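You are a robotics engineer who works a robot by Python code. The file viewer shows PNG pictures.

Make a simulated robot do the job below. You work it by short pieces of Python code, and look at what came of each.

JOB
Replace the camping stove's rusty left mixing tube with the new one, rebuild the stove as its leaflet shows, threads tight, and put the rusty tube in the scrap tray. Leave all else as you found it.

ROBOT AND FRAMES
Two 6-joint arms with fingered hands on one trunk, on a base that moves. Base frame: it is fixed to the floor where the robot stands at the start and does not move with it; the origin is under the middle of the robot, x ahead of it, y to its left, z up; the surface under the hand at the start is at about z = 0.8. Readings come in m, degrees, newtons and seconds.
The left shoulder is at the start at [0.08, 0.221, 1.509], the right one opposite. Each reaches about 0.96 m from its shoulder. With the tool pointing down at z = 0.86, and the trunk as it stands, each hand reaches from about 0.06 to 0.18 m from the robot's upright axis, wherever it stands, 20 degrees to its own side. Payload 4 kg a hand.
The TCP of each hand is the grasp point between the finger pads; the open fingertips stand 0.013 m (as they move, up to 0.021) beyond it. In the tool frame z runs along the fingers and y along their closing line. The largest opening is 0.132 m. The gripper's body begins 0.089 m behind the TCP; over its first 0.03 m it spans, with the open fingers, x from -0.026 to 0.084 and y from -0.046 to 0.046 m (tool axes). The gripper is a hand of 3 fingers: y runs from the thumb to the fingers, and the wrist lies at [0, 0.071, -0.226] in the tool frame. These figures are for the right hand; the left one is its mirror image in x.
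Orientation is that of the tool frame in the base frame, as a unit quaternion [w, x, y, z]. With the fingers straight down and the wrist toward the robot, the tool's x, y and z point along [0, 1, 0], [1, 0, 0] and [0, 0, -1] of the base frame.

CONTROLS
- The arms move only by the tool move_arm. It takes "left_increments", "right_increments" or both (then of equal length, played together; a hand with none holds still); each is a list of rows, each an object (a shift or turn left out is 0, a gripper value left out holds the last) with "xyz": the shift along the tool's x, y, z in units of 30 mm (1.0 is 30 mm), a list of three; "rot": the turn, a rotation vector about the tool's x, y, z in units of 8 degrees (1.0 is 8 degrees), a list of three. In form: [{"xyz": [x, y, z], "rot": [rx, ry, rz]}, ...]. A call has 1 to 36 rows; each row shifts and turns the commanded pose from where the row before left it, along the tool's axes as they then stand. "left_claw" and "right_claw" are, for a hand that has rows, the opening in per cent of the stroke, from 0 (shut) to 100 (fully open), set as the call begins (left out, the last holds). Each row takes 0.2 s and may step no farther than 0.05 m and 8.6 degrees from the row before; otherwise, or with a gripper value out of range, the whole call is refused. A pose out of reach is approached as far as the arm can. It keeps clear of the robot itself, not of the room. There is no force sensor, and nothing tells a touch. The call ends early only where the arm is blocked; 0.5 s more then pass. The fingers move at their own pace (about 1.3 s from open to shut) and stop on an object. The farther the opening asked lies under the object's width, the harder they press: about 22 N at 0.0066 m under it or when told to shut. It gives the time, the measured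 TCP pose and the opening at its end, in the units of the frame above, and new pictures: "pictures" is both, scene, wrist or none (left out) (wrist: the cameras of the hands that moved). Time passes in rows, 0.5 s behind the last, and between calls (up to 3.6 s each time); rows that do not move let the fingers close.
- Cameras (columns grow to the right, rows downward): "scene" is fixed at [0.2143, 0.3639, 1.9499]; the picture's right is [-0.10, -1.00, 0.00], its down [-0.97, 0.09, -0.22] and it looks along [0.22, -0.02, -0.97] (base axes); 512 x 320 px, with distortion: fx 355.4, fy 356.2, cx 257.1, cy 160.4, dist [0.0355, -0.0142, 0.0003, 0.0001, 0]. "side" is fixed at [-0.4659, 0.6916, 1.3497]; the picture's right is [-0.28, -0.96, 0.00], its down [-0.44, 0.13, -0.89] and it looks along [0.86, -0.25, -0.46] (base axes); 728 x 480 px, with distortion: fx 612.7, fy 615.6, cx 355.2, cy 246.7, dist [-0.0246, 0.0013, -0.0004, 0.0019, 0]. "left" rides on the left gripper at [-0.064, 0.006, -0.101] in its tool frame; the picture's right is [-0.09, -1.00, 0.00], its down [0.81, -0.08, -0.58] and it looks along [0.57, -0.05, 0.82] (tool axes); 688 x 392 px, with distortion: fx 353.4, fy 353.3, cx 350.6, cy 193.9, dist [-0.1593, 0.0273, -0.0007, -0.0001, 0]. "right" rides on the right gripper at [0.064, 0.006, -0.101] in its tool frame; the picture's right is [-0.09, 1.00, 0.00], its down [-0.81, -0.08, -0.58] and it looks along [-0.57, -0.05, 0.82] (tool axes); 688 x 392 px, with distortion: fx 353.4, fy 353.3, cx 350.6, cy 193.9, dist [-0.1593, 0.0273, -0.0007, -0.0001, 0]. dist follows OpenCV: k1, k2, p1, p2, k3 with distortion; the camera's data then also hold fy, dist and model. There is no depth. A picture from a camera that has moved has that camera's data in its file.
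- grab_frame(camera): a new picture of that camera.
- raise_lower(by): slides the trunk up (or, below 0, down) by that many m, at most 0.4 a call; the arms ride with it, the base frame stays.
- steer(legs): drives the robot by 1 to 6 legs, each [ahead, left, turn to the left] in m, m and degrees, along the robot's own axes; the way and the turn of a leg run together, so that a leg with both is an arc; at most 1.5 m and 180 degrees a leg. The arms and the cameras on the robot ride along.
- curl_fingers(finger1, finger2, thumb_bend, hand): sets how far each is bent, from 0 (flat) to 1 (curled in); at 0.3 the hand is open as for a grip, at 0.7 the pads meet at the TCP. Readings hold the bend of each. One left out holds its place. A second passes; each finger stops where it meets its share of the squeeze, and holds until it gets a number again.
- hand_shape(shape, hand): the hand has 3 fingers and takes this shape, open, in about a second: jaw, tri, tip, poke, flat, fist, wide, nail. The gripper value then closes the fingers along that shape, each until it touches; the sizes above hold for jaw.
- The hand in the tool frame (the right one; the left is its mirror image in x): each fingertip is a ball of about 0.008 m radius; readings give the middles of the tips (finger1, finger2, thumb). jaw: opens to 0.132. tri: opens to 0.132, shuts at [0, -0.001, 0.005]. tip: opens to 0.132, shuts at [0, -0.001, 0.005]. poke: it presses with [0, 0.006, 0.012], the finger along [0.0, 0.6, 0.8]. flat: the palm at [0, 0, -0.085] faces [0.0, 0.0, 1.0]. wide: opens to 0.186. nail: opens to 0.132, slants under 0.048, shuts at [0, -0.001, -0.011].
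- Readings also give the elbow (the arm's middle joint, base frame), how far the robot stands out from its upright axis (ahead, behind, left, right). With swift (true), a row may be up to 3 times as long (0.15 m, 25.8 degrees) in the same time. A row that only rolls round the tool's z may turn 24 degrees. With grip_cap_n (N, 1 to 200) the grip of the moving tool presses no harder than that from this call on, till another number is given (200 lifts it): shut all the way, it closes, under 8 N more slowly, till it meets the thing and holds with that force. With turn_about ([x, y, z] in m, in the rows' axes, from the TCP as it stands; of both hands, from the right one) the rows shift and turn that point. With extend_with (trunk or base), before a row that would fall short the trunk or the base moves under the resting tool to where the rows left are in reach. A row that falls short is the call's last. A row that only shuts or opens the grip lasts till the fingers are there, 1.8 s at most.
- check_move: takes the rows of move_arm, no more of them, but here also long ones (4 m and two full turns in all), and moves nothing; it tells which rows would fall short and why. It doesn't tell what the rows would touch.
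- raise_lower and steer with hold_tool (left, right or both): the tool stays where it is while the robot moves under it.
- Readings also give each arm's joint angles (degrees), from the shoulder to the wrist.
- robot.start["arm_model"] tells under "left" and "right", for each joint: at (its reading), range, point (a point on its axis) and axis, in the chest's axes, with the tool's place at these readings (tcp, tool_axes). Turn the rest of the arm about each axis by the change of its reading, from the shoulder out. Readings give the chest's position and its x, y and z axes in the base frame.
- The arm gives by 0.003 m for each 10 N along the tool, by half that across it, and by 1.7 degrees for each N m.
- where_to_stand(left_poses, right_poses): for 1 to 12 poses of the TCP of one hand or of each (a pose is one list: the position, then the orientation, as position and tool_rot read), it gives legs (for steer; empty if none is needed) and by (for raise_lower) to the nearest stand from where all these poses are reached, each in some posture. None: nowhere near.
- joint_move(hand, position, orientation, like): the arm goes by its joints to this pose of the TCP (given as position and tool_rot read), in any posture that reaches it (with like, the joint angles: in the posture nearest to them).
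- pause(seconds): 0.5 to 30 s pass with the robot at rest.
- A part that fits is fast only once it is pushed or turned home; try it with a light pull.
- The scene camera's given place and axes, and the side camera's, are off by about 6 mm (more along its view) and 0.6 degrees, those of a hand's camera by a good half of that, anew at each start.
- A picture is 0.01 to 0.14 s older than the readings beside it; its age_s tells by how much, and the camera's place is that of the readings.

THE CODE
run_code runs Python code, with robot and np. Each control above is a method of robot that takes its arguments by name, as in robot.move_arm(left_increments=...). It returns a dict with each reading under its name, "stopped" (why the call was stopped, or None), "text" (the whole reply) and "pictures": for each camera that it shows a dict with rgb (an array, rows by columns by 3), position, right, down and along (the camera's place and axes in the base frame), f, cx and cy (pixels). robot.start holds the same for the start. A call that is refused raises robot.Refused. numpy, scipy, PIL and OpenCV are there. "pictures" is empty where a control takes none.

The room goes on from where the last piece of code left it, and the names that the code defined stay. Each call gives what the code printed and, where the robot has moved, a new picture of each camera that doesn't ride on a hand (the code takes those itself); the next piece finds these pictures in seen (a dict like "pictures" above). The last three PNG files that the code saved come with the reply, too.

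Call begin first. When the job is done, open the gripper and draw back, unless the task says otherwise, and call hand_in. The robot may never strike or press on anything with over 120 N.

Request:
begin()

```text
The code runs in /workdir/runs/start0.
time_s: 0.0
left_position: [0.7283, 0.2197, 0.9784]
left_tool_rot: [0.175, 0.686, 0.685, 0.174]
left_opening: 0.1321
left_shape: jaw
left_bend: [0.3, 0.3, 0.3]
left_fingertips: [[-0.0118, 0.0737, 0.0049], [0.0122, 0.0741, 0.0049], [0.0006, -0.075, 0.0039]]
left_joint angles: [0.0, 36.6, 0.0, 56.8, 0.0, -104.6, -0.1]
left_elbow: [0.3362, 0.2205, 1.2313]
right_position: [0.6531, -0.0814, 0.9849]
right_tool_rot: [-0.001, 0.706, 0.708, -0.001]
right_opening: 0.1318
right_shape: jaw
right_bend: [0.3, 0.3, 0.3]
right_fingertips: [[0.0119, 0.0739, 0.005], [-0.0116, 0.0745, 0.0054], [0.0008, -0.0746, 0.0046]]
right_joint angles: [-12.3, 55.4, 0.0, 21.4, 8.7, -115.8, 13.3]
right_elbow: [0.4033, -0.1482, 1.327]
trunk travel left (down, up): [-0.761, 0.079]
robot x, y, heading: [-0.0044, 0.0006, -0.1]
stands out: [0.807, 0.29, 0.293, 0.305]
chest position: [0.0055, 0.0002, 1.5078]
chest axes: [[1.0, 0.0, -0.0039], [0.0, 1.0, -0.0004], [0.0039, 0.0004, 1.0]]
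at 0 s; pictures: scene, side
```

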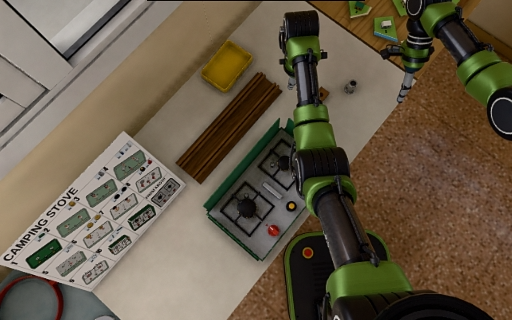

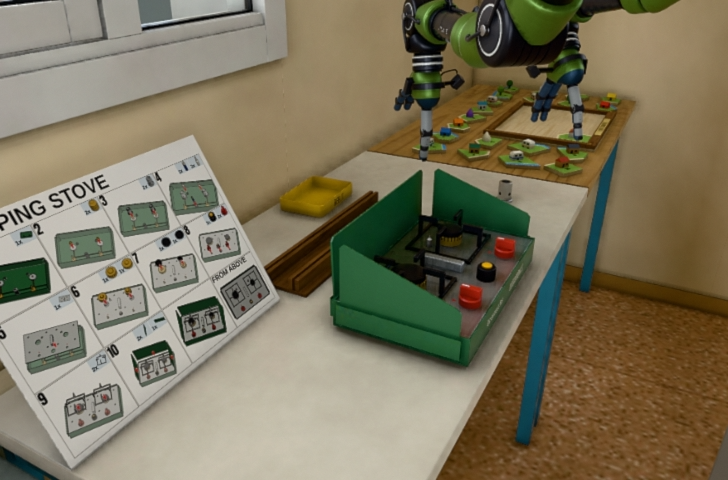

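```python
import json, cv2
from PIL import Image
print(robot.start.keys())
print(robot.start['arm_model'])
for k,v in robot.start['pictures'].items():
    print(k,{a:b for a,b in v.items() if a!='rgb'})
def save(rgb,name,scale=1,crop=None):
    if crop is not None:
        x0,y0,x1,y1=crop; rgb=rgb[y0:y1,x0:x1]
    im=cv2.resize(np.asarray(rgb),None,fx=scale,fy=scale,interpolation=cv2.INTER_CUBIC)
    Image.fromarray(im).save(name)
save(robot.start['pictures']['scene']['rgb'],'scene.png',3)
save(robot.start['pictures']['side']['rgb'],'side.png',4,(0,120,300,480))
r=robot.grab_frame(camera='left')
print(r.keys(), r['text'])
save(r['pictures']['left']['rgb'],'left.png',2)
```

```text
dict_keys(['stopped', 'text', 'time_s', 'left_position', 'left_tool_rot', 'left_opening', 'left_shape', 'left_bend', 'left_fingertips', 'left_joint angles', 'left_elbow', 'right_position', 'right_tool_rot', 'right_opening', 'right_shape', 'right_bend', 'right_fingertips', 'right_joint angles', 'right_elbow', 'trunk travel left (down, up)', 'robot x, y, heading', 'stands out', 'chest position', 'chest axes', 'pictures', 'arm_model'])
{'left': {'at': [-0.01, 36.62, 0.0, 56.77, -0.02, -104.58, -0.07], 'range': [[-107.0, 107.0], [-66.0, 124.0], [0.0, 0.0], [2.0, 147.0], [-164.0, 164.0], [-115.0, 115.0], [-172.0, 172.0]], 'point': [[0.0738, 0.2202, 0.1041], [0.0742, 0.2202, 0.0005], [0.1416, 0.2202, -0.0895], [0.3294, 0.2203, -0.2768], [0.441, 0.2203, -0.3078], [0.6731, 0.2202, -0.2932], [0.6598, 0.2203, -0.3619]], 'axis': [[-0.0039, -0.0004, 1.0], [-0.0001, -1.0, -0.0004], [0.0, 0.0, 0.0], [-0.0001, -1.0, -0.0004], [-0.998, 0.0002, -0.0629], [-0.0001, -1.0, -0.0008], [0.1904, -0.0008, 0.9817]], 'slides': [False, False, False, False, False, False, False], 'tcp': [0.7207, 0.2203, -0.5248], 'tool_axes':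 [[0.0013, 1.0, 0.0006], [0.8744, -0.0015, 0.4852], [0.4852, -0.0001, -0.8744]]}, 'right': {'at': [-12.27, 55.38, 0.0, 21.42, 8.69, -115.77, 13.28], 'range': [[-107.0, 107.0], [-66.0, 124.0], [0.0, 0.0], [2.0, 147.0], [-164.0, 164.0], [-115.0, 115.0], [-172.0, 172.0]], 'point': [[0.0738, -0.2215, 0.1039], [0.0742, -0.2215, 0.0003], [0.1649, -0.2017, -0.0632], [0.3975, -0.1512, -0.1802], [0.4934, -0.1304, -0.2417], [0.7148, -0.0822, -0.294], [0.6702, -0.0822, -0.3479]], 'axis': [[0.0039, 0.0004, -1.0], [0.2125, -0.9772, 0.0004], [0.0, 0.0, 0.0], [0.2125, -0.9772, 0.0004], [0.9522, 0.207, -0.2246], [0.1769, -0.9732, -0.1469], [-0.6382, 0.0002, -0.7699]], 'slides': [False, False, False, False, False, False, False], 'tcp': [0.6455, -0.0822, -0.52], 'tool_axes': [[0.0, 1.0, 0.0002], [1.0, 0.0, 0.006], [0.006, 0.0002, -1.0]]}}
scene {'position': array([0.2143, 0.3639, 1.9499]), 'right': array([-0.0964, -0.9953,  0.    ]), 'down': array([-0.9699,  0.0939, -0.2245]), 'along': array([ 0.2234, -0.0216, -0.9745]), 'f': 355.4, 'cx': 257.1, 'cy': 160.4, 'fy': 356.2, 'dist': array([ 0.0355, -0.0142,  0.0003,  0.0001,  0.    ]), 'model': 'radial', 'age_s': 0.134}
right {'position': array([ 0.6596, -0.0182,  1.0841]), 'right': array([ 0.9957, -0.0922, -0.0019]), 'down': array([-0.0743, -0.8148,  0.5749]), 'along': array([-0.0546, -0.5723, -0.8182]), 'f': 353.4, 'cx': 350.6, 'cy': 193.9, 'fy': 353.3, 'dist': array([-1.593e-01,  2.730e-02, -7.000e-04, -1.000e-04,  0.000e+00]), 'model': 'radial', 'age_s': 0.117}
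left {'position': array([0.685 , 0.1573, 1.0693]), 'right': array([-0.8747, -0.0923, -0.4757]), 'down': array([-0.3412,  0.8146,  0.4692]), 'along': array([ 0.3442,  0.5727, -0.744 ]), 'f': 353.4, 'cx': 350.6, 'cy': 193.9, 'fy': 353.3, 'dist': array([-1.593e-01,  2.730e-02, -7.000e-04, -1.000e-04,  0.000e+00]), 'model': 'radial', 'age_s': 0.117}
side {'position': array([-0.4659,  0.6916,  1.3497]), 'right': array([-0.2788, -0.9603,  0.    ]), 'down': array([-0.437 ,  0.1269, -0.8905]), 'along': array([ 0.8552, -0.2483, -0.455 ]), 'f': 612.7, 'cx': 355.2, 'cy': 246.7, 'fy': 615.6, 'dist': array([-0.0246,  0.0013, -0.0004,  0.0019,  0.    ]), 'model': 'radial', 'age_s': 0.121}
dict_keys(['stopped', 'text', 'taken', 'pictures']) taken
at 0 s; pictures: scene.png, side.png, left.png
```

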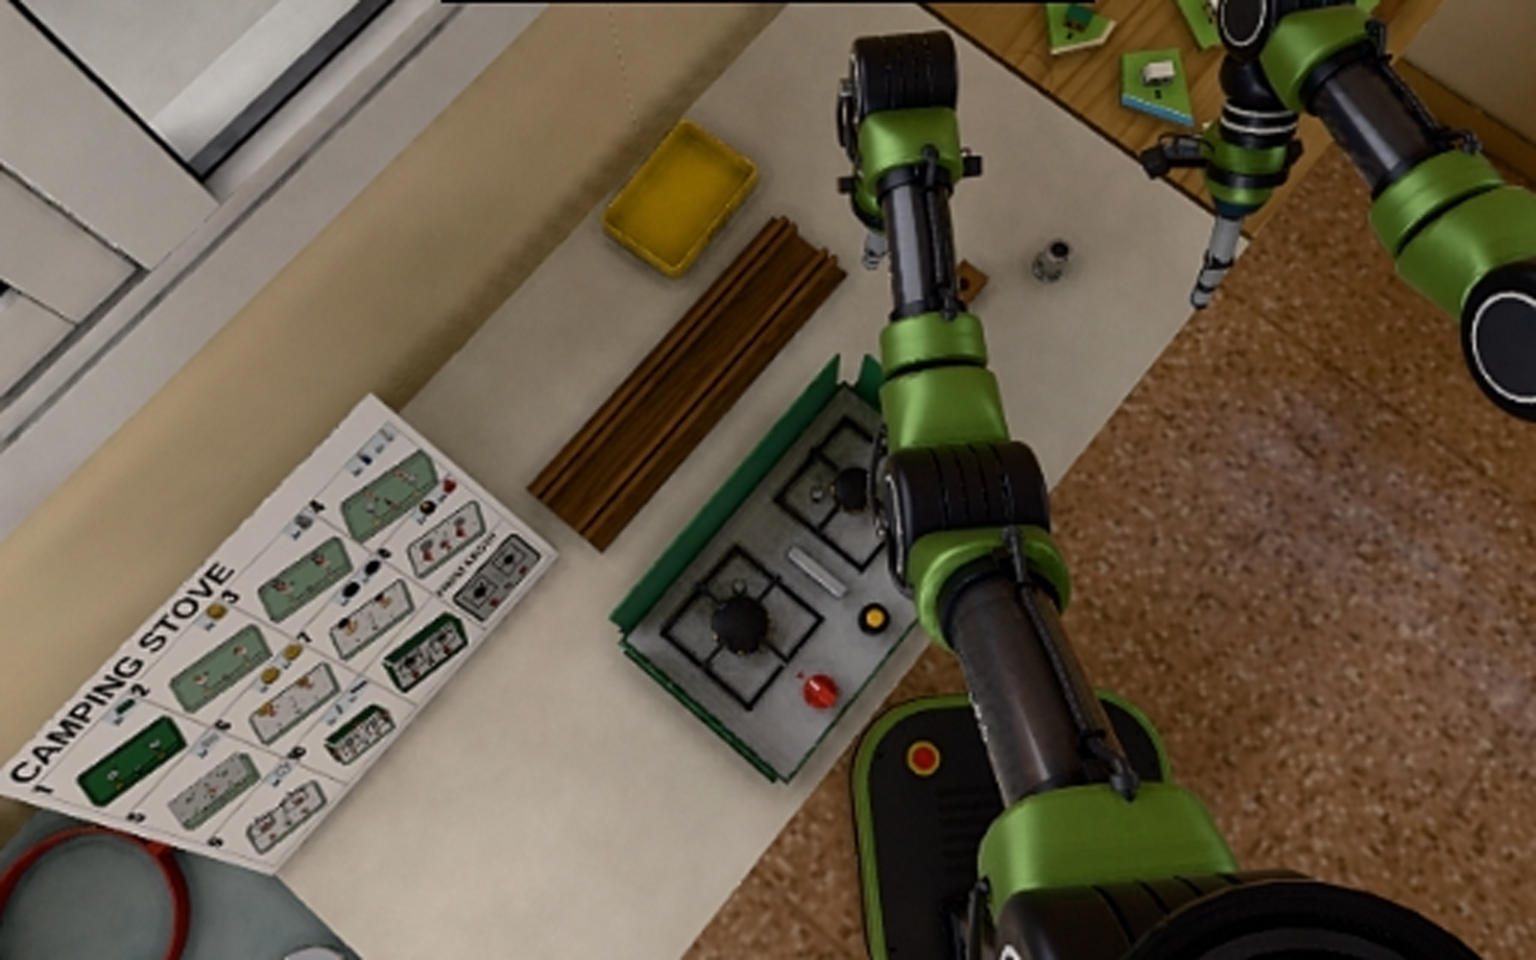

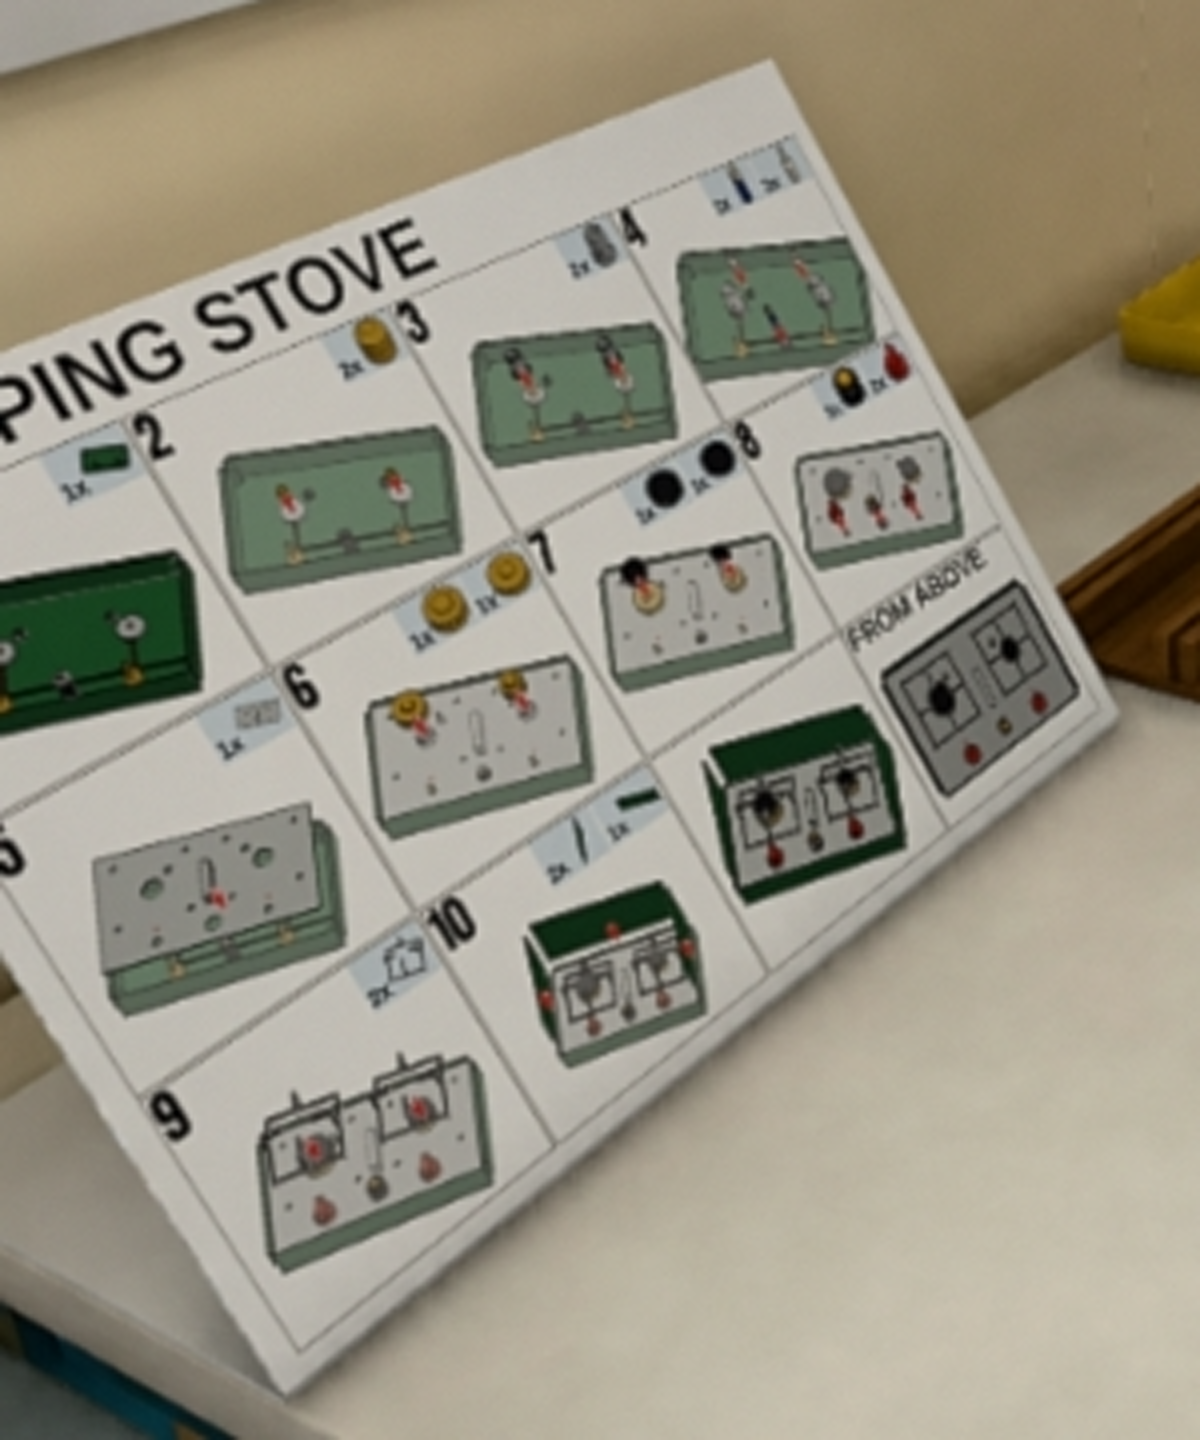

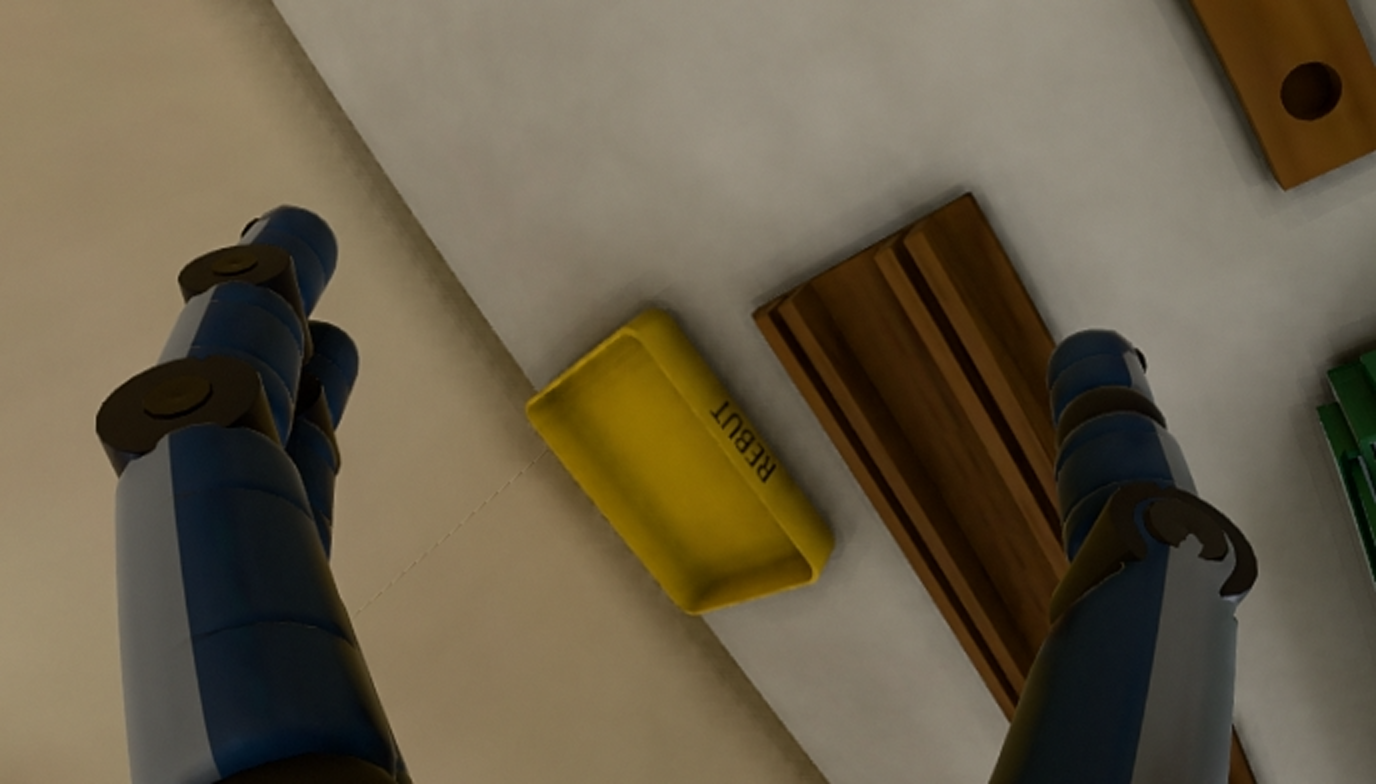

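```python
from scipy.spatial.transform import Rotation as Rot
np.set_printoptions(precision=4,suppress=True,linewidth=150)
def Kof(c): return np.array([[c['f'],0,c['cx']],[0,c.get('fy',c['f']),c['cy']],[0,0,1.]])
def Rof(c): 
    M=np.array([c['right'],c['down'],c['along']],float).T
    U,S,Vt=np.linalg.svd(M); return U@Vt
def ray(c,u,v):
    p=cv2.undistortPointsIter(np.array([[[u,v]]],float),Kof(c),np.array(c['dist'],float),None,None,(cv2.TERM_CRITERIA_COUNT|cv2.TERM_CRITERIA_EPS,100,1e-10))[0,0]
    d=Rof(c)@np.array([p[0],p[1],1.]); return np.array(c['position'],float),d/np.linalg.norm(d)
def onz(c,u,v,z):
    o,d=ray(c,u,v); return o+d*(z-o[2])/d[2]
def proj(c,P):
    P=np.atleast_2d(np.array(P,float)); Q=(P-c['position'])@Rof(c)
    uv,_=cv2.projectPoints(Q,np.zeros(3),np.zeros(3),Kof(c),np.array(c['dist'],float)); return uv[:,0]
def tri(obs):
    A=np.zeros((3,3));b=np.zeros(3);rs=[]
    for c,u,v in obs:
        o,d=ray(c,u,v);M=np.eye(3)-np.outer(d,d);A+=M;b+=M@o;rs.append((o,d))
    P=np.linalg.solve(A,b)
    return P,[float(np.linalg.norm(np.cross(P-o,d))) for o,d in rs]
S0=robot.start['pictures']['scene'];D0=robot.start['pictures']['side']
for n,(u,v) in dict(rackA=(528,490),rackB=(602,552),rackC=(846,272),rackD=(781,216),tabedge1=(680,958),tabedge2=(1250,240),tabfar=(920,5),tabback1=(402,410),tabback2=(780,10),tube=(1048,270),stoveFL=(783,785),stoveBL=(620,650),leaf1=(275,874),leaf2=(558,552)).items():
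    print(n,onz(S0,u/3,v/3,0.8))
print(tri([(S0,1058/3,248/3),(D0,505,180)]))
print(tri([(S0,820/3,690/3),(D0,471,291)]))
print(tri([(S0,558/3,552/3),(D0,279,299)]))
print(tri([(S0,275/3,874/3),(D0,72,468)]))
print(tri([(S0,371/3,393/3),(D0,193,135)]))
save(robot.start['pictures']['side']['rgb'],'side.png',4,(260,140,600,400))
save(robot.start['pictures']['right']['rgb'],'right.png',2)
```

```text
rackA [0.4939 0.6064 0.8   ]
rackB [0.4172 0.5295 0.8   ]
rackC [0.7164 0.2284 0.8   ]
rackD [0.7935 0.2964 0.8   ]
tabedge1 [0.0022 0.476  0.8   ]
tabedge2 [ 0.7092 -0.2408  0.8   ]
tabfar [1.0546 0.0997 0.8   ]
tabback1 [0.5991 0.742  0.8   ]
tabback2 [1.0646 0.2709 0.8   ]
tube [ 0.6958 -0.0039  0.8   ]
stoveFL [0.1561 0.3574 0.8   ]
stoveBL [0.3101 0.5167 0.8   ]
leaf1 [0.1219 0.8767 0.8   ]
leaf2 [0.4218 0.5771 0.8   ]
(array([ 0.7004, -0.0031,  0.8486]), [0.00016701887884460354, 0.00016701887884463395])
(array([0.244 , 0.3089, 0.8729]), [0.0039953807089753495, 0.0039953807089753044])
(array([0.4206, 0.5731, 0.7995]), [0.004159015170261, 0.004159015170261134])
(array([0.1215, 0.8716, 0.799 ]), [0.005085186508090831, 0.005085186508090812])
(array([0.5284, 0.6787, 1.0623]), [0.0031579750855473053, 0.0031579750855476045])
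at 0 s; pictures: side.png, right.png
```

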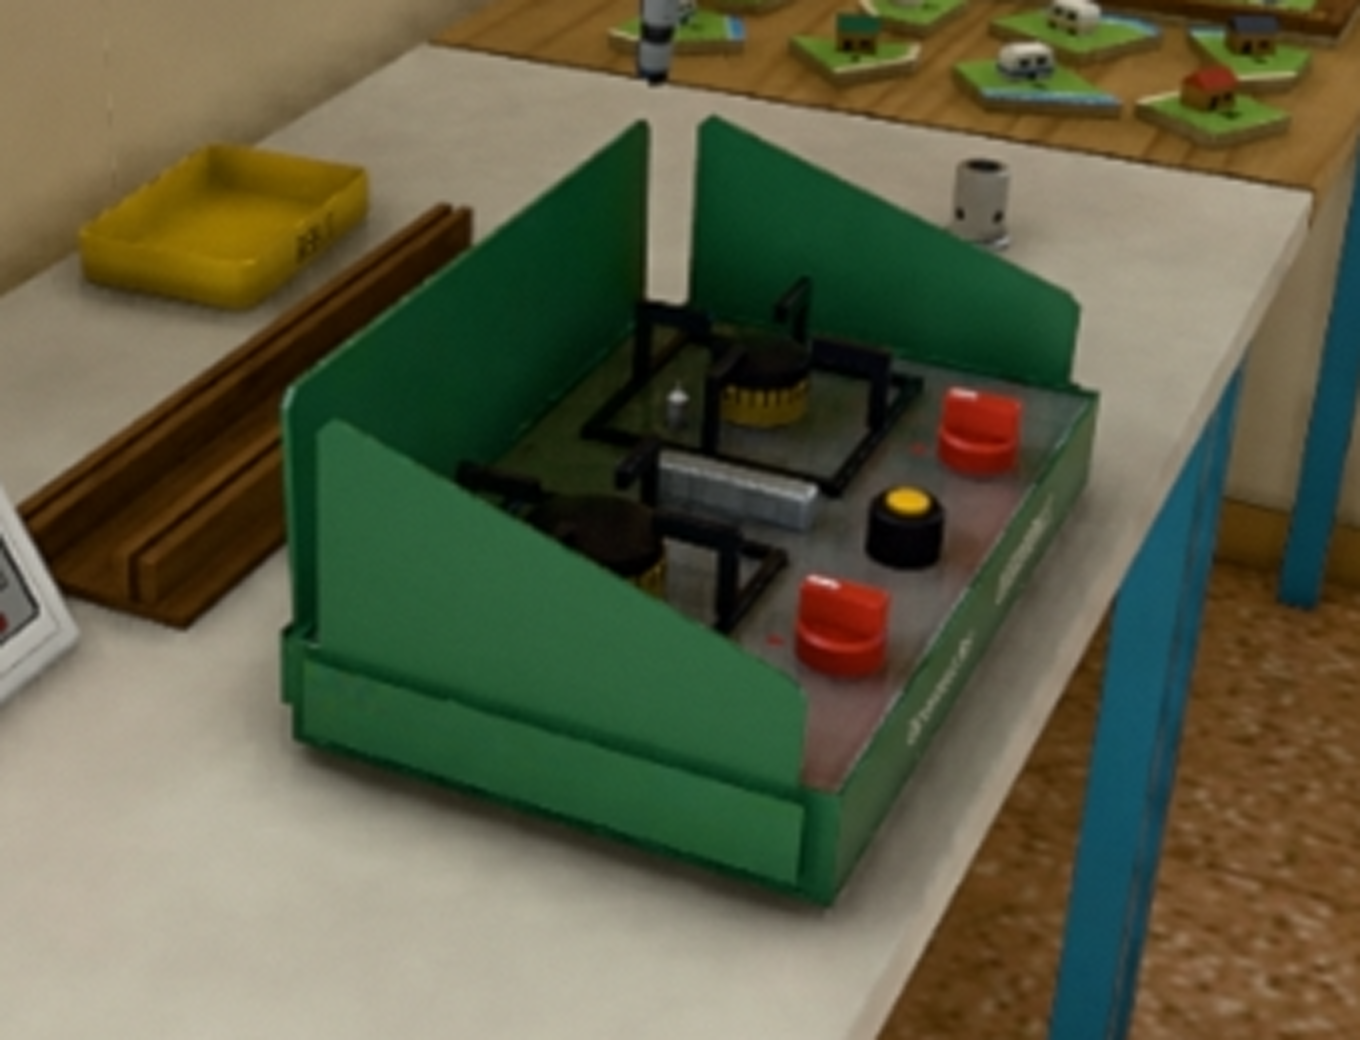

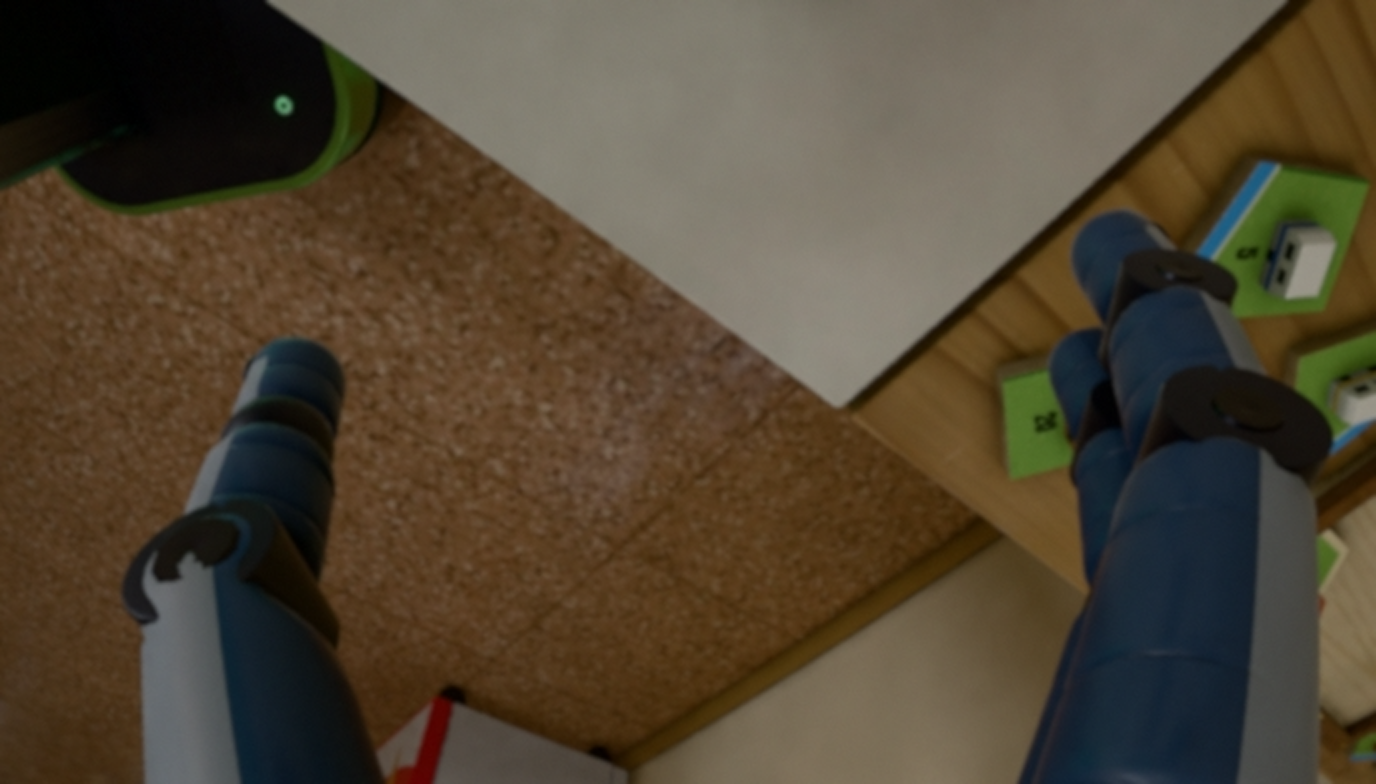

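```python
import time
print([m for m in dir(robot) if not m.startswith('_')])
AM=robot.start['arm_model']
def rotm(ax,a):
    x,y,z=ax;c=np.cos(a);s=np.sin(a);C=1-c
    return np.array([[c+x*x*C,x*y*C-z*s,x*z*C+y*s],[y*x*C+z*s,c+y*y*C,y*z*C-x*s],[z*x*C-y*s,z*y*C+x*s,c+z*z*C]])
def orth(M):
    U,S,Vt=np.linalg.svd(M); return U@Vt
IDX=[0,1,3,4,5,6]
MOD={}
for h in ('left','right'):
    m=AM[h]
    MOD[h]=dict(at=np.array(m['at'])[IDX],rng=np.array(m['range'])[IDX],pt=np.array(m['point'])[IDX],ax=np.array([np.array(m['axis'][i])/np.linalg.norm(m['axis'][i]) for i in IDX]),tcp=np.array(m['tcp']),R=orth(np.array(m['tool_axes']).T))
def fk(h,q,full=False):
    m=MOD[h];R=np.eye(3);t=np.zeros(3);pts=[];axs=[]
    for i in range(6):
        pts.append(R@m['pt'][i]+t);axs.append(R@m['ax'][i])
        Ri=rotm(m['ax'][i],np.radians(q[i]-m['at'][i]));ti=m['pt'][i]-Ri@m['pt'][i]
        t=R@ti+t;R=R@Ri
    p=R@m['tcp']+t;Rt=R@m['R']
    return (p,Rt,np.array(pts),np.array(axs)) if full else (p,Rt)
for h in ('left','right'):
    p,R,pts,axs=fk(h,np.zeros(6),True)
    print(h,p,R,pts,axs,sep='\n')
```

```text
['Refused', 'start']
left
[ 0.1686  0.2205 -0.9344]
[[-0.      0.7636  0.6457]
 [ 1.     -0.0003  0.0003]
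 [ 0.0004  0.6457 -0.7636]]
[[ 0.0738  0.2202  0.1041]
 [ 0.0742  0.2202  0.0005]
 [ 0.1136  0.2204 -0.3743]
 [ 0.0761  0.2204 -0.4839]
 [ 0.0769  0.2204 -0.7164]
 [ 0.0772  0.2205 -0.7864]]
[[-0.0039 -0.0004  1.    ]
 [ 0.0001 -1.     -0.0004]
 [ 0.0001 -1.     -0.0004]
 [-0.0038 -0.0003  1.    ]
 [ 0.     -1.     -0.0004]
 [-0.0037 -0.0004  1.    ]]
right
[ 0.1687 -0.2211 -0.9345]
[[ 0.0002  0.7635  0.6458]
 [ 1.     -0.0004  0.0002]
 [ 0.0004  0.6458 -0.7635]]
[[ 0.0738 -0.2215  0.1039]
 [ 0.0742 -0.2215  0.0003]
 [ 0.1136 -0.2213 -0.3745]
 [ 0.0762 -0.2212 -0.4841]
 [ 0.077  -0.2211 -0.7166]
 [ 0.0773 -0.2211 -0.7866]]
[[ 0.0039  0.0004 -1.    ]
 [-0.     -1.     -0.0004]
 [-0.     -1.     -0.0004]
 [ 0.0039  0.0005 -1.    ]
 [-0.0001 -1.     -0.0005]
 [ 0.0039  0.0004 -1.    ]]
at 0 s; pictures: none, as the robot has not moved
```

```python
def q2R(q): return Rot.from_quat([q[1],q[2],q[3],q[0]]).as_matrix()
def R2q(R):
    x,y,z,w=Rot.from_matrix(R).as_quat(); return [float(w),float(x),float(y),float(z)]
ST={'r':robot.start}
def upd(r):
    if 'left_position' in r: ST['r']=r
    return r
def pose(h):
    r=ST['r']; return np.array(r[h+'_position'],float),q2R(r[h+'_tool_rot'])
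def joints(h): return np.array(ST['r'][h+'_joint angles'],float)[IDX]
def chest():
    r=ST['r']; return np.array(r['chest position'],float),orth(np.array(r['chest axes'],float).T)
def ik_local(h,p,R,q0,it=40):
    q=np.array(q0,float)
    for k in range(it):
        pp,RR,pts,axs=fk(h,q,True)
        e=np.r_[p-pp,0.3*Rot.from_matrix(R@RR.T).as_rotvec()]
        if np.linalg.norm(e)<2e-5: return q,True
        J=np.vstack([np.cross(axs,pp-pts).T,0.3*axs.T])
        dq=np.linalg.solve(J.T@J+1e-6*np.eye(6),J.T@e)
        m=np.abs(dq).max()
        if m>0.4: dq*=0.4/m
        q+=np.degrees(dq)
    return q,False
def margin(h,q):
    r=MOD[h]['rng']; return float(np.min(np.minimum(q-r[:,0],r[:,1]-q)))
def tochest(p,R,ch=None):
    cp,cR=ch or chest(); return cR.T@(p-cp),cR.T@R
def ik_all(h,p,R,ch=None,minm=-10):
    pc,Rc=tochest(p,R,ch);out=[]
    for q0 in ([0,20,70,0,-60,0],[0,20,70,90,-60,-90],[0,20,70,-90,-60,90],[0,20,70,0,60,0]):
        q,ok=ik_local(h,pc,Rc,q0,60)
        if not ok: continue
        for qq in (q,q*np.array([1,1,1,1,-1,1])+np.array([0,0,0,180,0,180])):
            qq=(qq+180)%360-180
            qq,ok=ik_local(h,pc,Rc,qq,10)
            if ok and margin(h,qq)>minm and not any(np.abs(qq-o).max()<1 for o in out): out.append(qq)
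        if out: break
    return out
def interp(p0,R0,p1,R1,step=0.03,astep=6.0,nmin=1):
    rv=Rot.from_matrix(R0.T@R1).as_rotvec()
    n=max(nmin,int(np.ceil(np.linalg.norm(p1-p0)/step-1e-9)),int(np.ceil(np.degrees(np.linalg.norm(rv))/astep-1e-9)))
    return [(p0+(p1-p0)*i/n,R0@Rot.from_rotvec(rv*i/n).as_matrix()) for i in range(1,n+1)]
def simpath(h,path,q0=None,ch=None):
    q=joints(h) if q0 is None else np.array(q0,float);mm=1e9;mj=0;qs=[]
    for p,R in path:
        pc,Rc=tochest(p,R,ch);qn,ok=ik_local(h,pc,Rc,q)
        if not ok: return dict(ok=False,margin=-99,jump=mj,q=q,qs=qs)
        mj=max(mj,np.abs(qn-q).max());q=qn;mm=min(mm,margin(h,q));qs.append(q)
    return dict(ok=True,margin=mm,jump=mj,q=q,qs=qs)
def rows_of(p0,R0,path):
    rows=[]
    for p,R in path:
        rows.append({'xyz':[float(x) for x in R0.T@(p-p0)/0.03],'rot':[float(x) for x in np.degrees(Rot.from_matrix(R0.T@R).as_rotvec())/8]})
        p0,R0=p,R
    return rows
TH=np.radians(44.6)
RT=rotm([0,0,1],TH)
def W(x,y,z): return RT@np.array([x,y,z],float)
def Tb(p): return np.asarray(p,float)@RT
def Rdown(yaw,tilt=0,roll=0):
    # yaw: direction of tool y (thumb->fingers) in table frame, deg (0=away from robot, 90=left, 180=toward robot)
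    a=np.radians(yaw);y=np.array([np.cos(a),np.sin(a),0]);z=np.array([0,0,-1.]);x=np.cross(y,z)
    return RT@np.array([x,y,z]).T@rotm([1,0,0],np.radians(tilt))@rotm([0,1,0],np.radians(roll))
for h in ('left','right'):
    p,R=pose(h);print(h,joints(h),ik_all(h,p,R))
print('leg',Tb(onz(D0,523,443,0)),Tb(onz(D0,585,290,0)))
for n,P in dict(leafBR=[0.4206,0.5731,0.7995],leafBL=[0.1215,0.8716,0.799],leafTR=[0.5284,0.6787,1.0623],tube=[0.7004,-0.0031,0.8486],knobL=[0.244,0.3089,0.8729],rackA=[0.4939,0.6064,0.8],rackC=[0.7164,0.2284,0.8],corner=[0.7092,-0.2408,0.8]).items(): print(n,Tb(P))
print('back shield TL',Tb(tri([(S0,611/3,617/3),(D0,331,238)])[0]),'TR',Tb(tri([(S0,837/3,355/3),(D0,421.5,170)])[0]))
```

```text
left [   0.    36.6   56.8    0.  -104.6   -0.1] [array([  -0.0372,   37.7685,   54.51  ,    0.0523, -103.7071,   -0.0616])]
right [ -12.3   55.4   21.4    8.7 -115.8   13.3] []
leg [ 0.3798 -0.6105  0.    ] [ 0.3912 -1.611   0.    ]
leafBR [0.7019 0.1127 0.7995]
leafBL [0.6985 0.5353 0.799 ]
leafTR [0.8528 0.1122 1.0623]
tube [ 0.4965 -0.494   0.8486]
knobL [0.3906 0.0486 0.8729]
rackA [0.7775 0.085  0.8   ]
rackC [ 0.6705 -0.3404  0.8   ]
corner [ 0.3359 -0.6694  0.8   ]
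back shield TL [0.5855 0.1263 0.9478] TR [ 0.5864 -0.2095  0.9469]
at 0 s; pictures: none, as the robot has not moved
```

```python
CMD={}
def run_path(h,path,claw=None,cap=None,pics=None,start=None,check=True,minmargin=1.0,**kw):
    p0,R0=start or pose(h)
    if check:
        s=simpath(h,path)
        if (not s['ok']) or s['margin']<minmargin or s['jump']>35:
            raise RuntimeError(f"path not good: ok={s['ok']} margin={s['margin']:.1f} jump={s['jump']:.1f} q={s['q']} n={len(s['qs'])}/{len(path)}")
    rows=rows_of(p0,R0,path)
    for i in range(0,len(rows),36):
        a={h+'_increments':rows[i:i+36]}
        if claw is not None and i==0: a[h+'_claw']=claw
        if cap is not None and i==0: a['grip_cap_n']=cap
        if pics and i+36>=len(rows): a['pictures']=pics
        r=upd(robot.move_arm(**a,**kw))
        if r['stopped']:
            print('STOPPED:',r['stopped']);CMD[h]=pose(h);return r
    CMD[h]=path[-1]
    return r
def err(h,p,R):
    pp,RR=pose(h);return Tb(pp-p)*1000,Tb(np.degrees(Rot.from_matrix(RR@R.T).as_rotvec()))
def go(h,p,R=None,step=0.03,astep=6.0,verbose=True,**kw):
    p0,R0=kw.get('start') or pose(h)
    if R is None: R=R0
    p=np.array(p,float)
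    r=run_path(h,interp(p0,R0,p,R,step,astep),**kw)
    if verbose:
        e=err(h,p,R);print(h,'at',Tb(pose(h)[0]),'err mm',e[0].round(1),'deg',e[1].round(1),'q',joints(h),'open',ST['r'][h+'_opening'])
    return r
Rn=RT.T@Rdown(0,-50)
print(Rn)
if Rn[0,2]<0: Rn=RT.T@Rdown(0,50)
print(Rn)
for h,y in (('left',0.25),('right',-0.25)):
    p0,R0=pose(h)
    path=interp(p0,R0,np.array([0.5,y,1.15]),Rn)
    s=simpath(h,path);print(h,s['ok'],s['margin'],s['jump'],s['q'],s['qs'][:2])
```

```text
[[-0.      0.6428  0.766 ]
 [ 1.     -0.     -0.    ]
 [ 0.      0.766  -0.6428]]
[[-0.      0.6428  0.766 ]
 [ 1.     -0.     -0.    ]
 [ 0.      0.766  -0.6428]]
left True -10.510343973362154 11.132917891996826 [   5.7728   -1.5922  137.0666    1.2382 -125.5103   -4.9698] [array([   0.2623,   31.4065,   67.9329,   -0.0007, -108.6246,   -0.3584]), array([   0.5964,   26.2569,   78.8092,   -0.0375, -112.2075,   -0.6942])]
right True -19.923445529072893 29.515662115201728 [   5.6055   -1.6145  137.0772    1.1934 -125.5027   -4.8314] [array([ -11.4229,   41.8205,   50.9157,    8.1016, -127.0809,   14.1653]), array([ -10.4904,   33.9888,   68.0283,    6.91  , -131.5328,   13.5806])]
at 0 s; pictures: none, as the robot has not moved
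```

```python
def fkw(h,q,ch=None):
    cp,cR=ch or chest();p,R=fk(h,q);return cp+cR@p,cR@R
def jpath(h,q1,pT=None,RTg=None,step=0.035,astep=7.0,jstep=9.0):
    q0=joints(h);p0,R0=pose(h)
    pa,Ra=fkw(h,q0);dp0=p0-pa;dr0=Rot.from_matrix(R0@Ra.T).as_rotvec()
    n=max(1,int(np.ceil(np.abs(q1-q0).max()/jstep)))
    while True:
        path=[]
        for i in range(1,n+1):
            s=i/n;p,R=fkw(h,q0+(q1-q0)*s)
            path.append((p+dp0*(1-s),Rot.from_rotvec(dr0*(1-s)).as_matrix()@R))
        if pT is not None: path[-1]=(np.array(pT,float),RTg)
        rows=rows_of(p0,R0,path)
        if max(np.linalg.norm(r['xyz'])*0.03 for r in rows)<=step and max(np.linalg.norm(r['rot'])*8 for r in rows)<=astep: return path
        n+=1
        if n>300: raise RuntimeError('jpath')
def plan(h,p,R,branch=None):
    sols=ik_all(h,np.array(p,float),R,minm=1)
    if branch is not None: sols=[s for s in sols if np.sign(s[4])==branch]
    if not sols: raise RuntimeError('no ik '+str(ik_all(h,np.array(p,float),R,minm=-90)))
    q0=joints(h);q=min(sols,key=lambda s:np.abs(s-q0).max())
    return q,jpath(h,q,p,R)
def showpath(path,k=4):
    P=np.array([Tb(p) for p,R in path]);print(len(P),'rows; min',P.min(0),'max',P.max(0))
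for h,y,yaw in (('left',0.25,90),('right',-0.25,-90)):
    R=RT.T@Rdown(yaw)
    q,path=plan(h,[0.45,y,1.13],R,-1);print(h,q);showpath(path);print(np.array([p for p,R in path])[::2])
    print(robot.check_move(**{h+'_increments':rows_of(*pose(h),path)})['text'])
```

```text
Traceback (most recent call last):
  File "code6", line 28, in <module>
    q,path=plan(h,[0.45,y,1.13],R,-1);print(h,q);showpath(path);print(np.array([p for p,R in path])[::2])
           ~~~~^^^^^^^^^^^^^^^^^^^^^^
  File "code6", line 21, in plan
    if not sols: raise RuntimeError('no ik '+str(ik_all(h,np.array(p,float),R,minm=-90)))
                 ^^^^^^^^^^^^^^^^^^^^^^^^^^^^^^^^^^^^^^^^^^^^^^^^^^^^^^^^^^^^^^^^^^^^^^^^
RuntimeError: no ik [array([  15.1696,   11.1377,  122.4417,   54.7155, -130.5253,  113.0676]), array([  15.1572,   11.144 ,  122.4324, -125.2846,  130.5206,  -66.9203])]
at 0 s; pictures: none, as the robot has not moved
```

```python
def best(h,p,R,ch):
    s=ik_all(h,p,R,ch,minm=-90)
    if not s: return None
    return max(s,key=lambda q:margin(h,q))
ch=(np.array([0,0,1.585]),RT)
for z in (0.86,0.98,1.08):
    print('z',z)
    for x in (0.3,0.4,0.5,0.6,0.7):
        out=[]
        for yaw in (-165,-135,-90,-45,0,45,90,135,165):
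            q=best('left',W(x,0.22,z),Rdown(yaw),ch)
            out.append('  ---' if q is None else '%5.0f'%min(115-abs(q[4]),q[2]-8,147-q[2]))
        print(x,' '.join(out))
```

```text
z 0.86
0.3    48    50    27     7    -0     7    27    50    48
0.4    57    58    28     8     1     8    29    59    57
0.5    67    60    33    16    11    16    33    61    67
0.6    44    37   ---   ---   ---   ---   ---    37    44
0.7   ---   ---   ---   ---   ---   ---   ---   ---   ---
z 0.98
0.3    24    26    11   -11   -20   -11    11    26    24
0.4    34    37    13   -11   -20   -11    13    37    34
0.5    48    43    16    -6   -15    -6    16    43    48
0.6    60    47    22     4    -1     4    22    48    60
0.7    45    37   ---   ---   ---   ---   ---    37    45
z 1.08
0.3     8    10    -2   -26   -37   -26    -2    10     8
0.4    18    21    -0   -25   -37   -25     0    21    18
0.5    33    29     3   -20   -32   -20     4    29    33
0.6    44    33     9   -12   -21   -12     9    34    44
0.7    52    42    21   ---   ---   ---    21    42    52
at 0 s; pictures: none, as the robot has not moved
```

```python
r=upd(robot.raise_lower(by=0.075));print(r['text'])
PL={}
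for h,y,yaw in (('left',0.22,135),('right',-0.22,-135)):
    R=RT.T@Rdown(yaw)
    q,path=plan(h,[0.55,y,1.12],R,-1);print(h,q);showpath(path);print(np.array([p for p,R in path])[::3])
    print(robot.check_move(**{h+'_increments':rows_of(*pose(h),path)[:36]})['text']);PL[h]=path
```

```text
time_s: 1.4
left_position: [0.7274, 0.2213, 1.0529]
left_tool_rot: [0.174, 0.687, 0.684, 0.173]
left_opening: 0.1321
left_shape: jaw
left_bend: [0.3, 0.3, 0.3]
left_fingertips: [[-0.0118, 0.0737, 0.0049], [0.0122, 0.0741, 0.0049], [0.0006, -0.075, 0.0039]]
left_joint angles: [0.0, 36.6, 0.0, 56.8, 0.0, -104.7, -0.1]
left_elbow: [0.3336, 0.2205, 1.3047]
right_position: [0.653, -0.0809, 1.0576]
right_tool_rot: [-0.001, 0.706, 0.708, -0.002]
right_opening: 0.1318
right_shape: jaw
right_bend: [0.3, 0.3, 0.3]
right_fingertips: [[0.0119, 0.0739, 0.005], [-0.0116, 0.0745, 0.0054], [0.0008, -0.0746, 0.0046]]
right_joint angles: [-12.3, 55.6, 0.0, 20.9, 8.7, -115.6, 13.3]
right_elbow: [0.4031, -0.1478, 1.4014]
trunk travel left (down, up): [-0.836, 0.004]
robot x, y, heading: [-0.0044, 0.0006, -0.1]
stands out: [0.807, 0.29, 0.293, 0.306]
chest position: [0.006, 0.0003, 1.5824]
chest axes: [[1.0, 0.0, -0.0035], [0.0, 1.0, -0.0004], [0.0035, 0.0004, 1.0]]
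left [  6.7301   9.9526 107.8004  30.3097 -90.2592 135.9948]
21 rows; min [ 0.5461 -0.3481  1.0559] max [ 0.6918 -0.2295  1.12  ]
[[0.7282 0.2292 1.0559]
 [0.7218 0.2517 1.0655]
 [0.7034 0.2693 1.0742]
 [0.6758 0.2786 1.0814]
 [0.6425 0.2771 1.0878]
 [0.607  0.2642 1.0956]
 [0.572  0.2406 1.1079]]
every row is in reach
left fingertips at the last pose, as now bent (base frame): [[0.505, 0.279, 1.116], [0.488, 0.262, 1.116], [0.602, 0.166, 1.117]]
right [  6.649    9.9498 107.792   30.2625 -90.2241 136.0468]
21 rows; min [ 0.2371 -0.6107  1.0465] max [ 0.4065 -0.5316  1.12  ]
[[ 0.6627 -0.0931  1.0533]
 [ 0.6808 -0.131   1.0469]
 [ 0.6821 -0.1672  1.0479]
 [ 0.6685 -0.1975  1.054 ]
 [ 0.6433 -0.2185  1.0644]
 [ 0.6107 -0.2284  1.0794]
 [ 0.5746 -0.2268  1.1009]]
every row is in reach
right fingertips at the last pose, as now bent (base frame): [[0.502, -0.282, 1.117], [0.485, -0.265, 1.117], [0.599, -0.168, 1.119]]
at 1 s; pictures: scene, side
```

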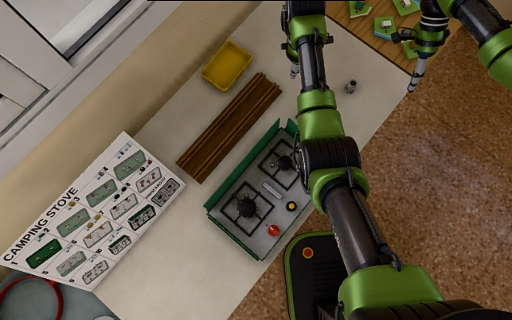

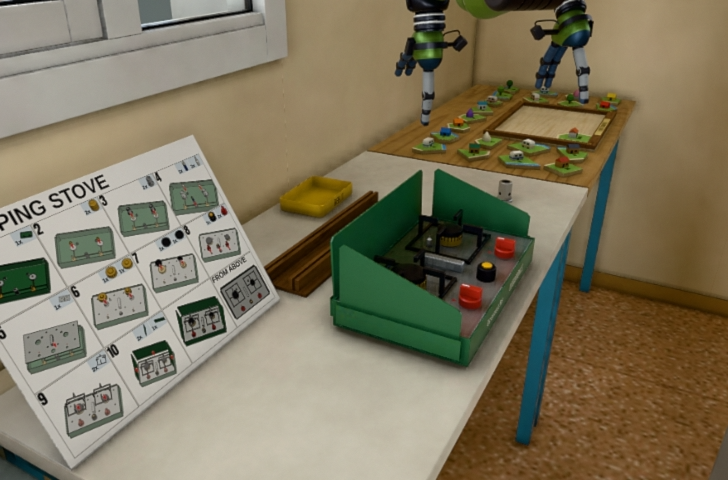

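```python
for h in ('right','left'):
    r=run_path(h,PL[h],check=False);print(h,pose(h)[0],joints(h))
r=upd(robot.steer(legs=[[0,0,44.7]]));print(r['text'])
```

```text
right [ 0.5476 -0.2224  1.1215] [  7.1   9.1 109.6  30.5 -90.6 136. ]
left [0.5483 0.2187 1.1186] [  6.8   8.9 109.   30.5 -89.9 135.9]
time_s: 14.0
left_position: [0.2399, 0.5384, 1.1188]
left_tool_rot: [0.003, -0.702, 0.712, -0.001]
left_opening: 0.1321
left_shape: jaw
left_bend: [0.3, 0.3, 0.3]
left_fingertips: [[-0.0118, 0.0737, 0.0049], [0.0122, 0.0741, 0.0049], [0.0006, -0.075, 0.0039]]
left_joint angles: [6.8, 8.9, 0.0, 109.0, 30.5, -89.9, 135.9]
left_elbow: [-0.034, 0.2874, 1.2171]
right_position: [0.5456, 0.2225, 1.1223]
right_tool_rot: [-0.002, 1.0, -0.007, 0.002]
right_opening: 0.1318
right_shape: jaw
right_bend: [0.3, 0.3, 0.3]
right_fingertips: [[0.0119, 0.0739, 0.005], [-0.0116, 0.0745, 0.0054], [0.0008, -0.0746, 0.0046]]
right_joint angles: [6.9, 9.1, 0.0, 109.4, 30.5, -90.6, 136.1]
right_elbow: [0.2888, -0.041, 1.2209]
trunk travel left (down, up): [-0.835, 0.005]
robot x, y, heading: [-0.0002, -0.0012, 44.3]
stands out: [0.615, 0.29, 0.325, 0.328]
chest position: [0.0039, 0.0013, 1.5832]
chest axes: [[0.7175, 0.6966, -0.0023], [-0.6966, 0.7175, 0.0004], [0.002, 0.0013, 1.0]]
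at 14 s; pictures: scene, side
```

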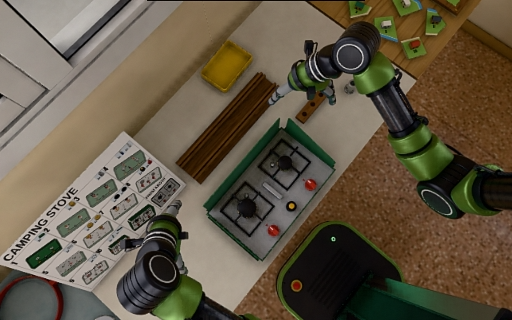

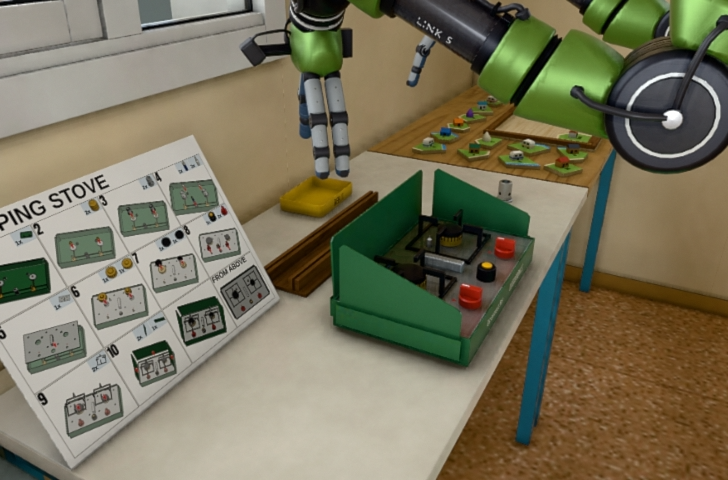

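```python
CAMT={}
for h in ('left','right'):
    c=robot.start['pictures'][h];p=np.array(robot.start[h+'_position']);R=q2R(robot.start[h+'_tool_rot'])
    CAMT[h]=(R.T@(c['position']-p),R.T@Rof(c));print(CAMT[h])
def campose(h,cpos,along,roll):
    a=np.array(along,float);a/=np.linalg.norm(a)
    ref=np.array([0,0,-1.]) if abs(a[2])<0.95 else W(-1,0,0)
    d=ref-a*(ref@a);d/=np.linalg.norm(d);r=np.cross(d,a)
    Rc=np.array([r,d,a]).T@rotm([0,0,1],np.radians(roll))
    t,Rct=CAMT[h];R=Rc@Rct.T
    return np.array(cpos)-R@t,R
def grab(h):
    return robot.grab_frame(camera=h)['pictures'][h]
LB=np.array([0.70,0.535,0.80]);LU=np.array([0.0,-1,0]);LV=np.array([0.5,0,0.866]);LN=np.array([-0.866,0,0.5])
for roll in range(0,360,30):
    tgt=LB+LU*0.21+LV*0.15
    p,R=campose('left',W(*(tgt+LN*0.28)),W(*-LN),roll)
    print(roll,Tb(p),[(q.round(0),round(margin('left',q))) for q in ik_all('left',p,R,minm=0)])
```

```text
(array([-0.0626,  0.0055, -0.1004]), array([[-0.0933,  0.8135,  0.5741],
       [-0.9956, -0.0761, -0.054 ],
       [-0.0002, -0.5766,  0.817 ]]))
(array([ 0.0632,  0.0064, -0.0992]), array([[-0.095 , -0.8146, -0.5722],
       [ 0.9955, -0.0783, -0.0539],
       [-0.0009, -0.5747,  0.8184]]))
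0 [0.6382 0.3254 1.0165] [(array([ 29.,  12.,  44., 103., -72., -44.]), 42), (array([ 29.,  12.,  44., -77.,  72., 136.]), 36)]
30 [0.6379 0.322  1.0159] [(array([ 33.,  15.,  49.,  76., -77., -49.]), 38), (array([  33.,   15.,   49., -104.,   77.,  131.]), 38)]
60 [0.6368 0.3195 1.0139] [(array([ 32.,  17.,  58.,  51., -81., -55.]), 34), (array([  32.,   17.,   58., -129.,   81.,  125.]), 34)]
90 [0.6351 0.3184 1.0111] [(array([ 28.,  17.,  67.,  28., -83., -62.]), 32), (array([  28.,   17.,   67., -152.,   83.,  118.]), 12)]
120 [0.6335 0.3191 1.0082] [(array([ 21.,  16.,  76.,   5., -82., -70.]), 33)]
150 [0.6322 0.3214 1.006 ] [(array([ 13.,  14.,  81., -18., -77., -78.]), 38), (array([ 13.,  14.,  81., 162.,  77., 102.]), 2)]
180 [0.6316 0.3246 1.0051] [(array([  5.,  11.,  83., -41., -68., -84.]), 47), (array([  5.,  11.,  83., 139.,  68.,  96.]), 25)]
210 [0.632  0.328  1.0056] [(array([ -1.,   7.,  80., -67., -56., -83.]), 59), (array([ -1.,   7.,  80., 113.,  56.,  97.]), 51)]
240 [0.6331 0.3305 1.0076] [(array([  -4.,    4.,   73., -100.,  -47.,  -74.]), 64), (array([ -4.,   4.,  73.,  80.,  47., 106.]), 66)]
270 [0.6347 0.3316 1.0104] [(array([  -1.,    3.,   64., -142.,  -44.,  -57.]), 22), (array([ -1.,   3.,  64.,  38.,  44., 123.]), 49)]
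300 [0.6364 0.3309 1.0133] [(array([  7.,   4.,  55.,  -7.,  51., 138.]), 34)]
330 [0.6377 0.3286 1.0155] [(array([ 19.,   7.,  47., 135., -63., -39.]), 29), (array([ 19.,   7.,  47., -45.,  63., 141.]), 31)]
at 14 s; pictures: none, as the robot has not moved
```

```python
def handpts(h,p,R,half=0.11):
    s=-1 if h=='left' else 1
    L=np.array([[0.02,half,0.015],[-0.02,half,0.015],[0,-half,0.015],[s*0.09,0.02,-0.1],[s*0.09,-0.02,-0.1],[0,0.071,-0.226],[0,0,-0.09]])
    return p+L@R.T
def leafclear(h,path):
    d=1e9;zmin=9
    for p,R in path:
        P=Tb(handpts(h,p,R));d=min(d,((P-LB)@LN).min());zmin=min(zmin,P[:,2].min())
    return d,zmin
def rect(c,O,U,V,u0,u1,v0,v1,res):
    us=np.arange(u0,u1,res);vs=np.arange(v1,v0,-res)
    G=O[None,None]+us[None,:,None]*U+vs[:,None,None]*V
    Q=(G.reshape(-1,3)@RT.T-c['position'])@Rof(c)
    x=Q[:,0]/Q[:,2];y=Q[:,1]/Q[:,2];k1,k2,p1,p2,k3=c['dist'];r2=x*x+y*y;f=1+k1*r2+k2*r2*r2
    xd=x*f+2*p1*x*y+p2*(r2+2*x*x);yd=y*f+p1*(r2+2*y*y)+2*p2*x*y
    mx=(c['f']*xd+c['cx']);my=(c.get('fy',c['f'])*yd+c['cy']);bad=(Q[:,2]<0.01)|(r2>3);mx[bad]=-10
    return cv2.remap(np.asarray(c['rgb']),mx.reshape(len(vs),len(us)).astype(np.float32),my.reshape(len(vs),len(us)).astype(np.float32),cv2.INTER_CUBIC)
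def bright(im,g=0.7,gain=1.0):
    return (255*np.clip(np.asarray(im)/255.*gain,0,1)**g).astype(np.uint8)
tgt=LB+LU*0.21+LV*0.15
p,R=campose('left',W(*(tgt+LN*0.30)),W(*-LN),180)
q,path=plan('left',p,R,-1);print(q,leafclear('left',path));showpath(path)
d,zm=leafclear('left',path)
if d>0.04 and zm>0.9:
    upd(robot.hand_shape(shape='wide',hand='left'))
    run_path('left',path)
    c=grab('left');save(c['rgb'],'a.png',2)
```

```text
[  5.2017   8.1874  87.9053 -40.3602 -69.3455 -85.4792] (np.float64(0.13870201727430714), np.float64(0.98880635076391))
39 rows; min [0.5562 0.2276 1.0151] max [0.6881 0.3364 1.1299]
at 24 s; pictures: scene, side, a.png
```

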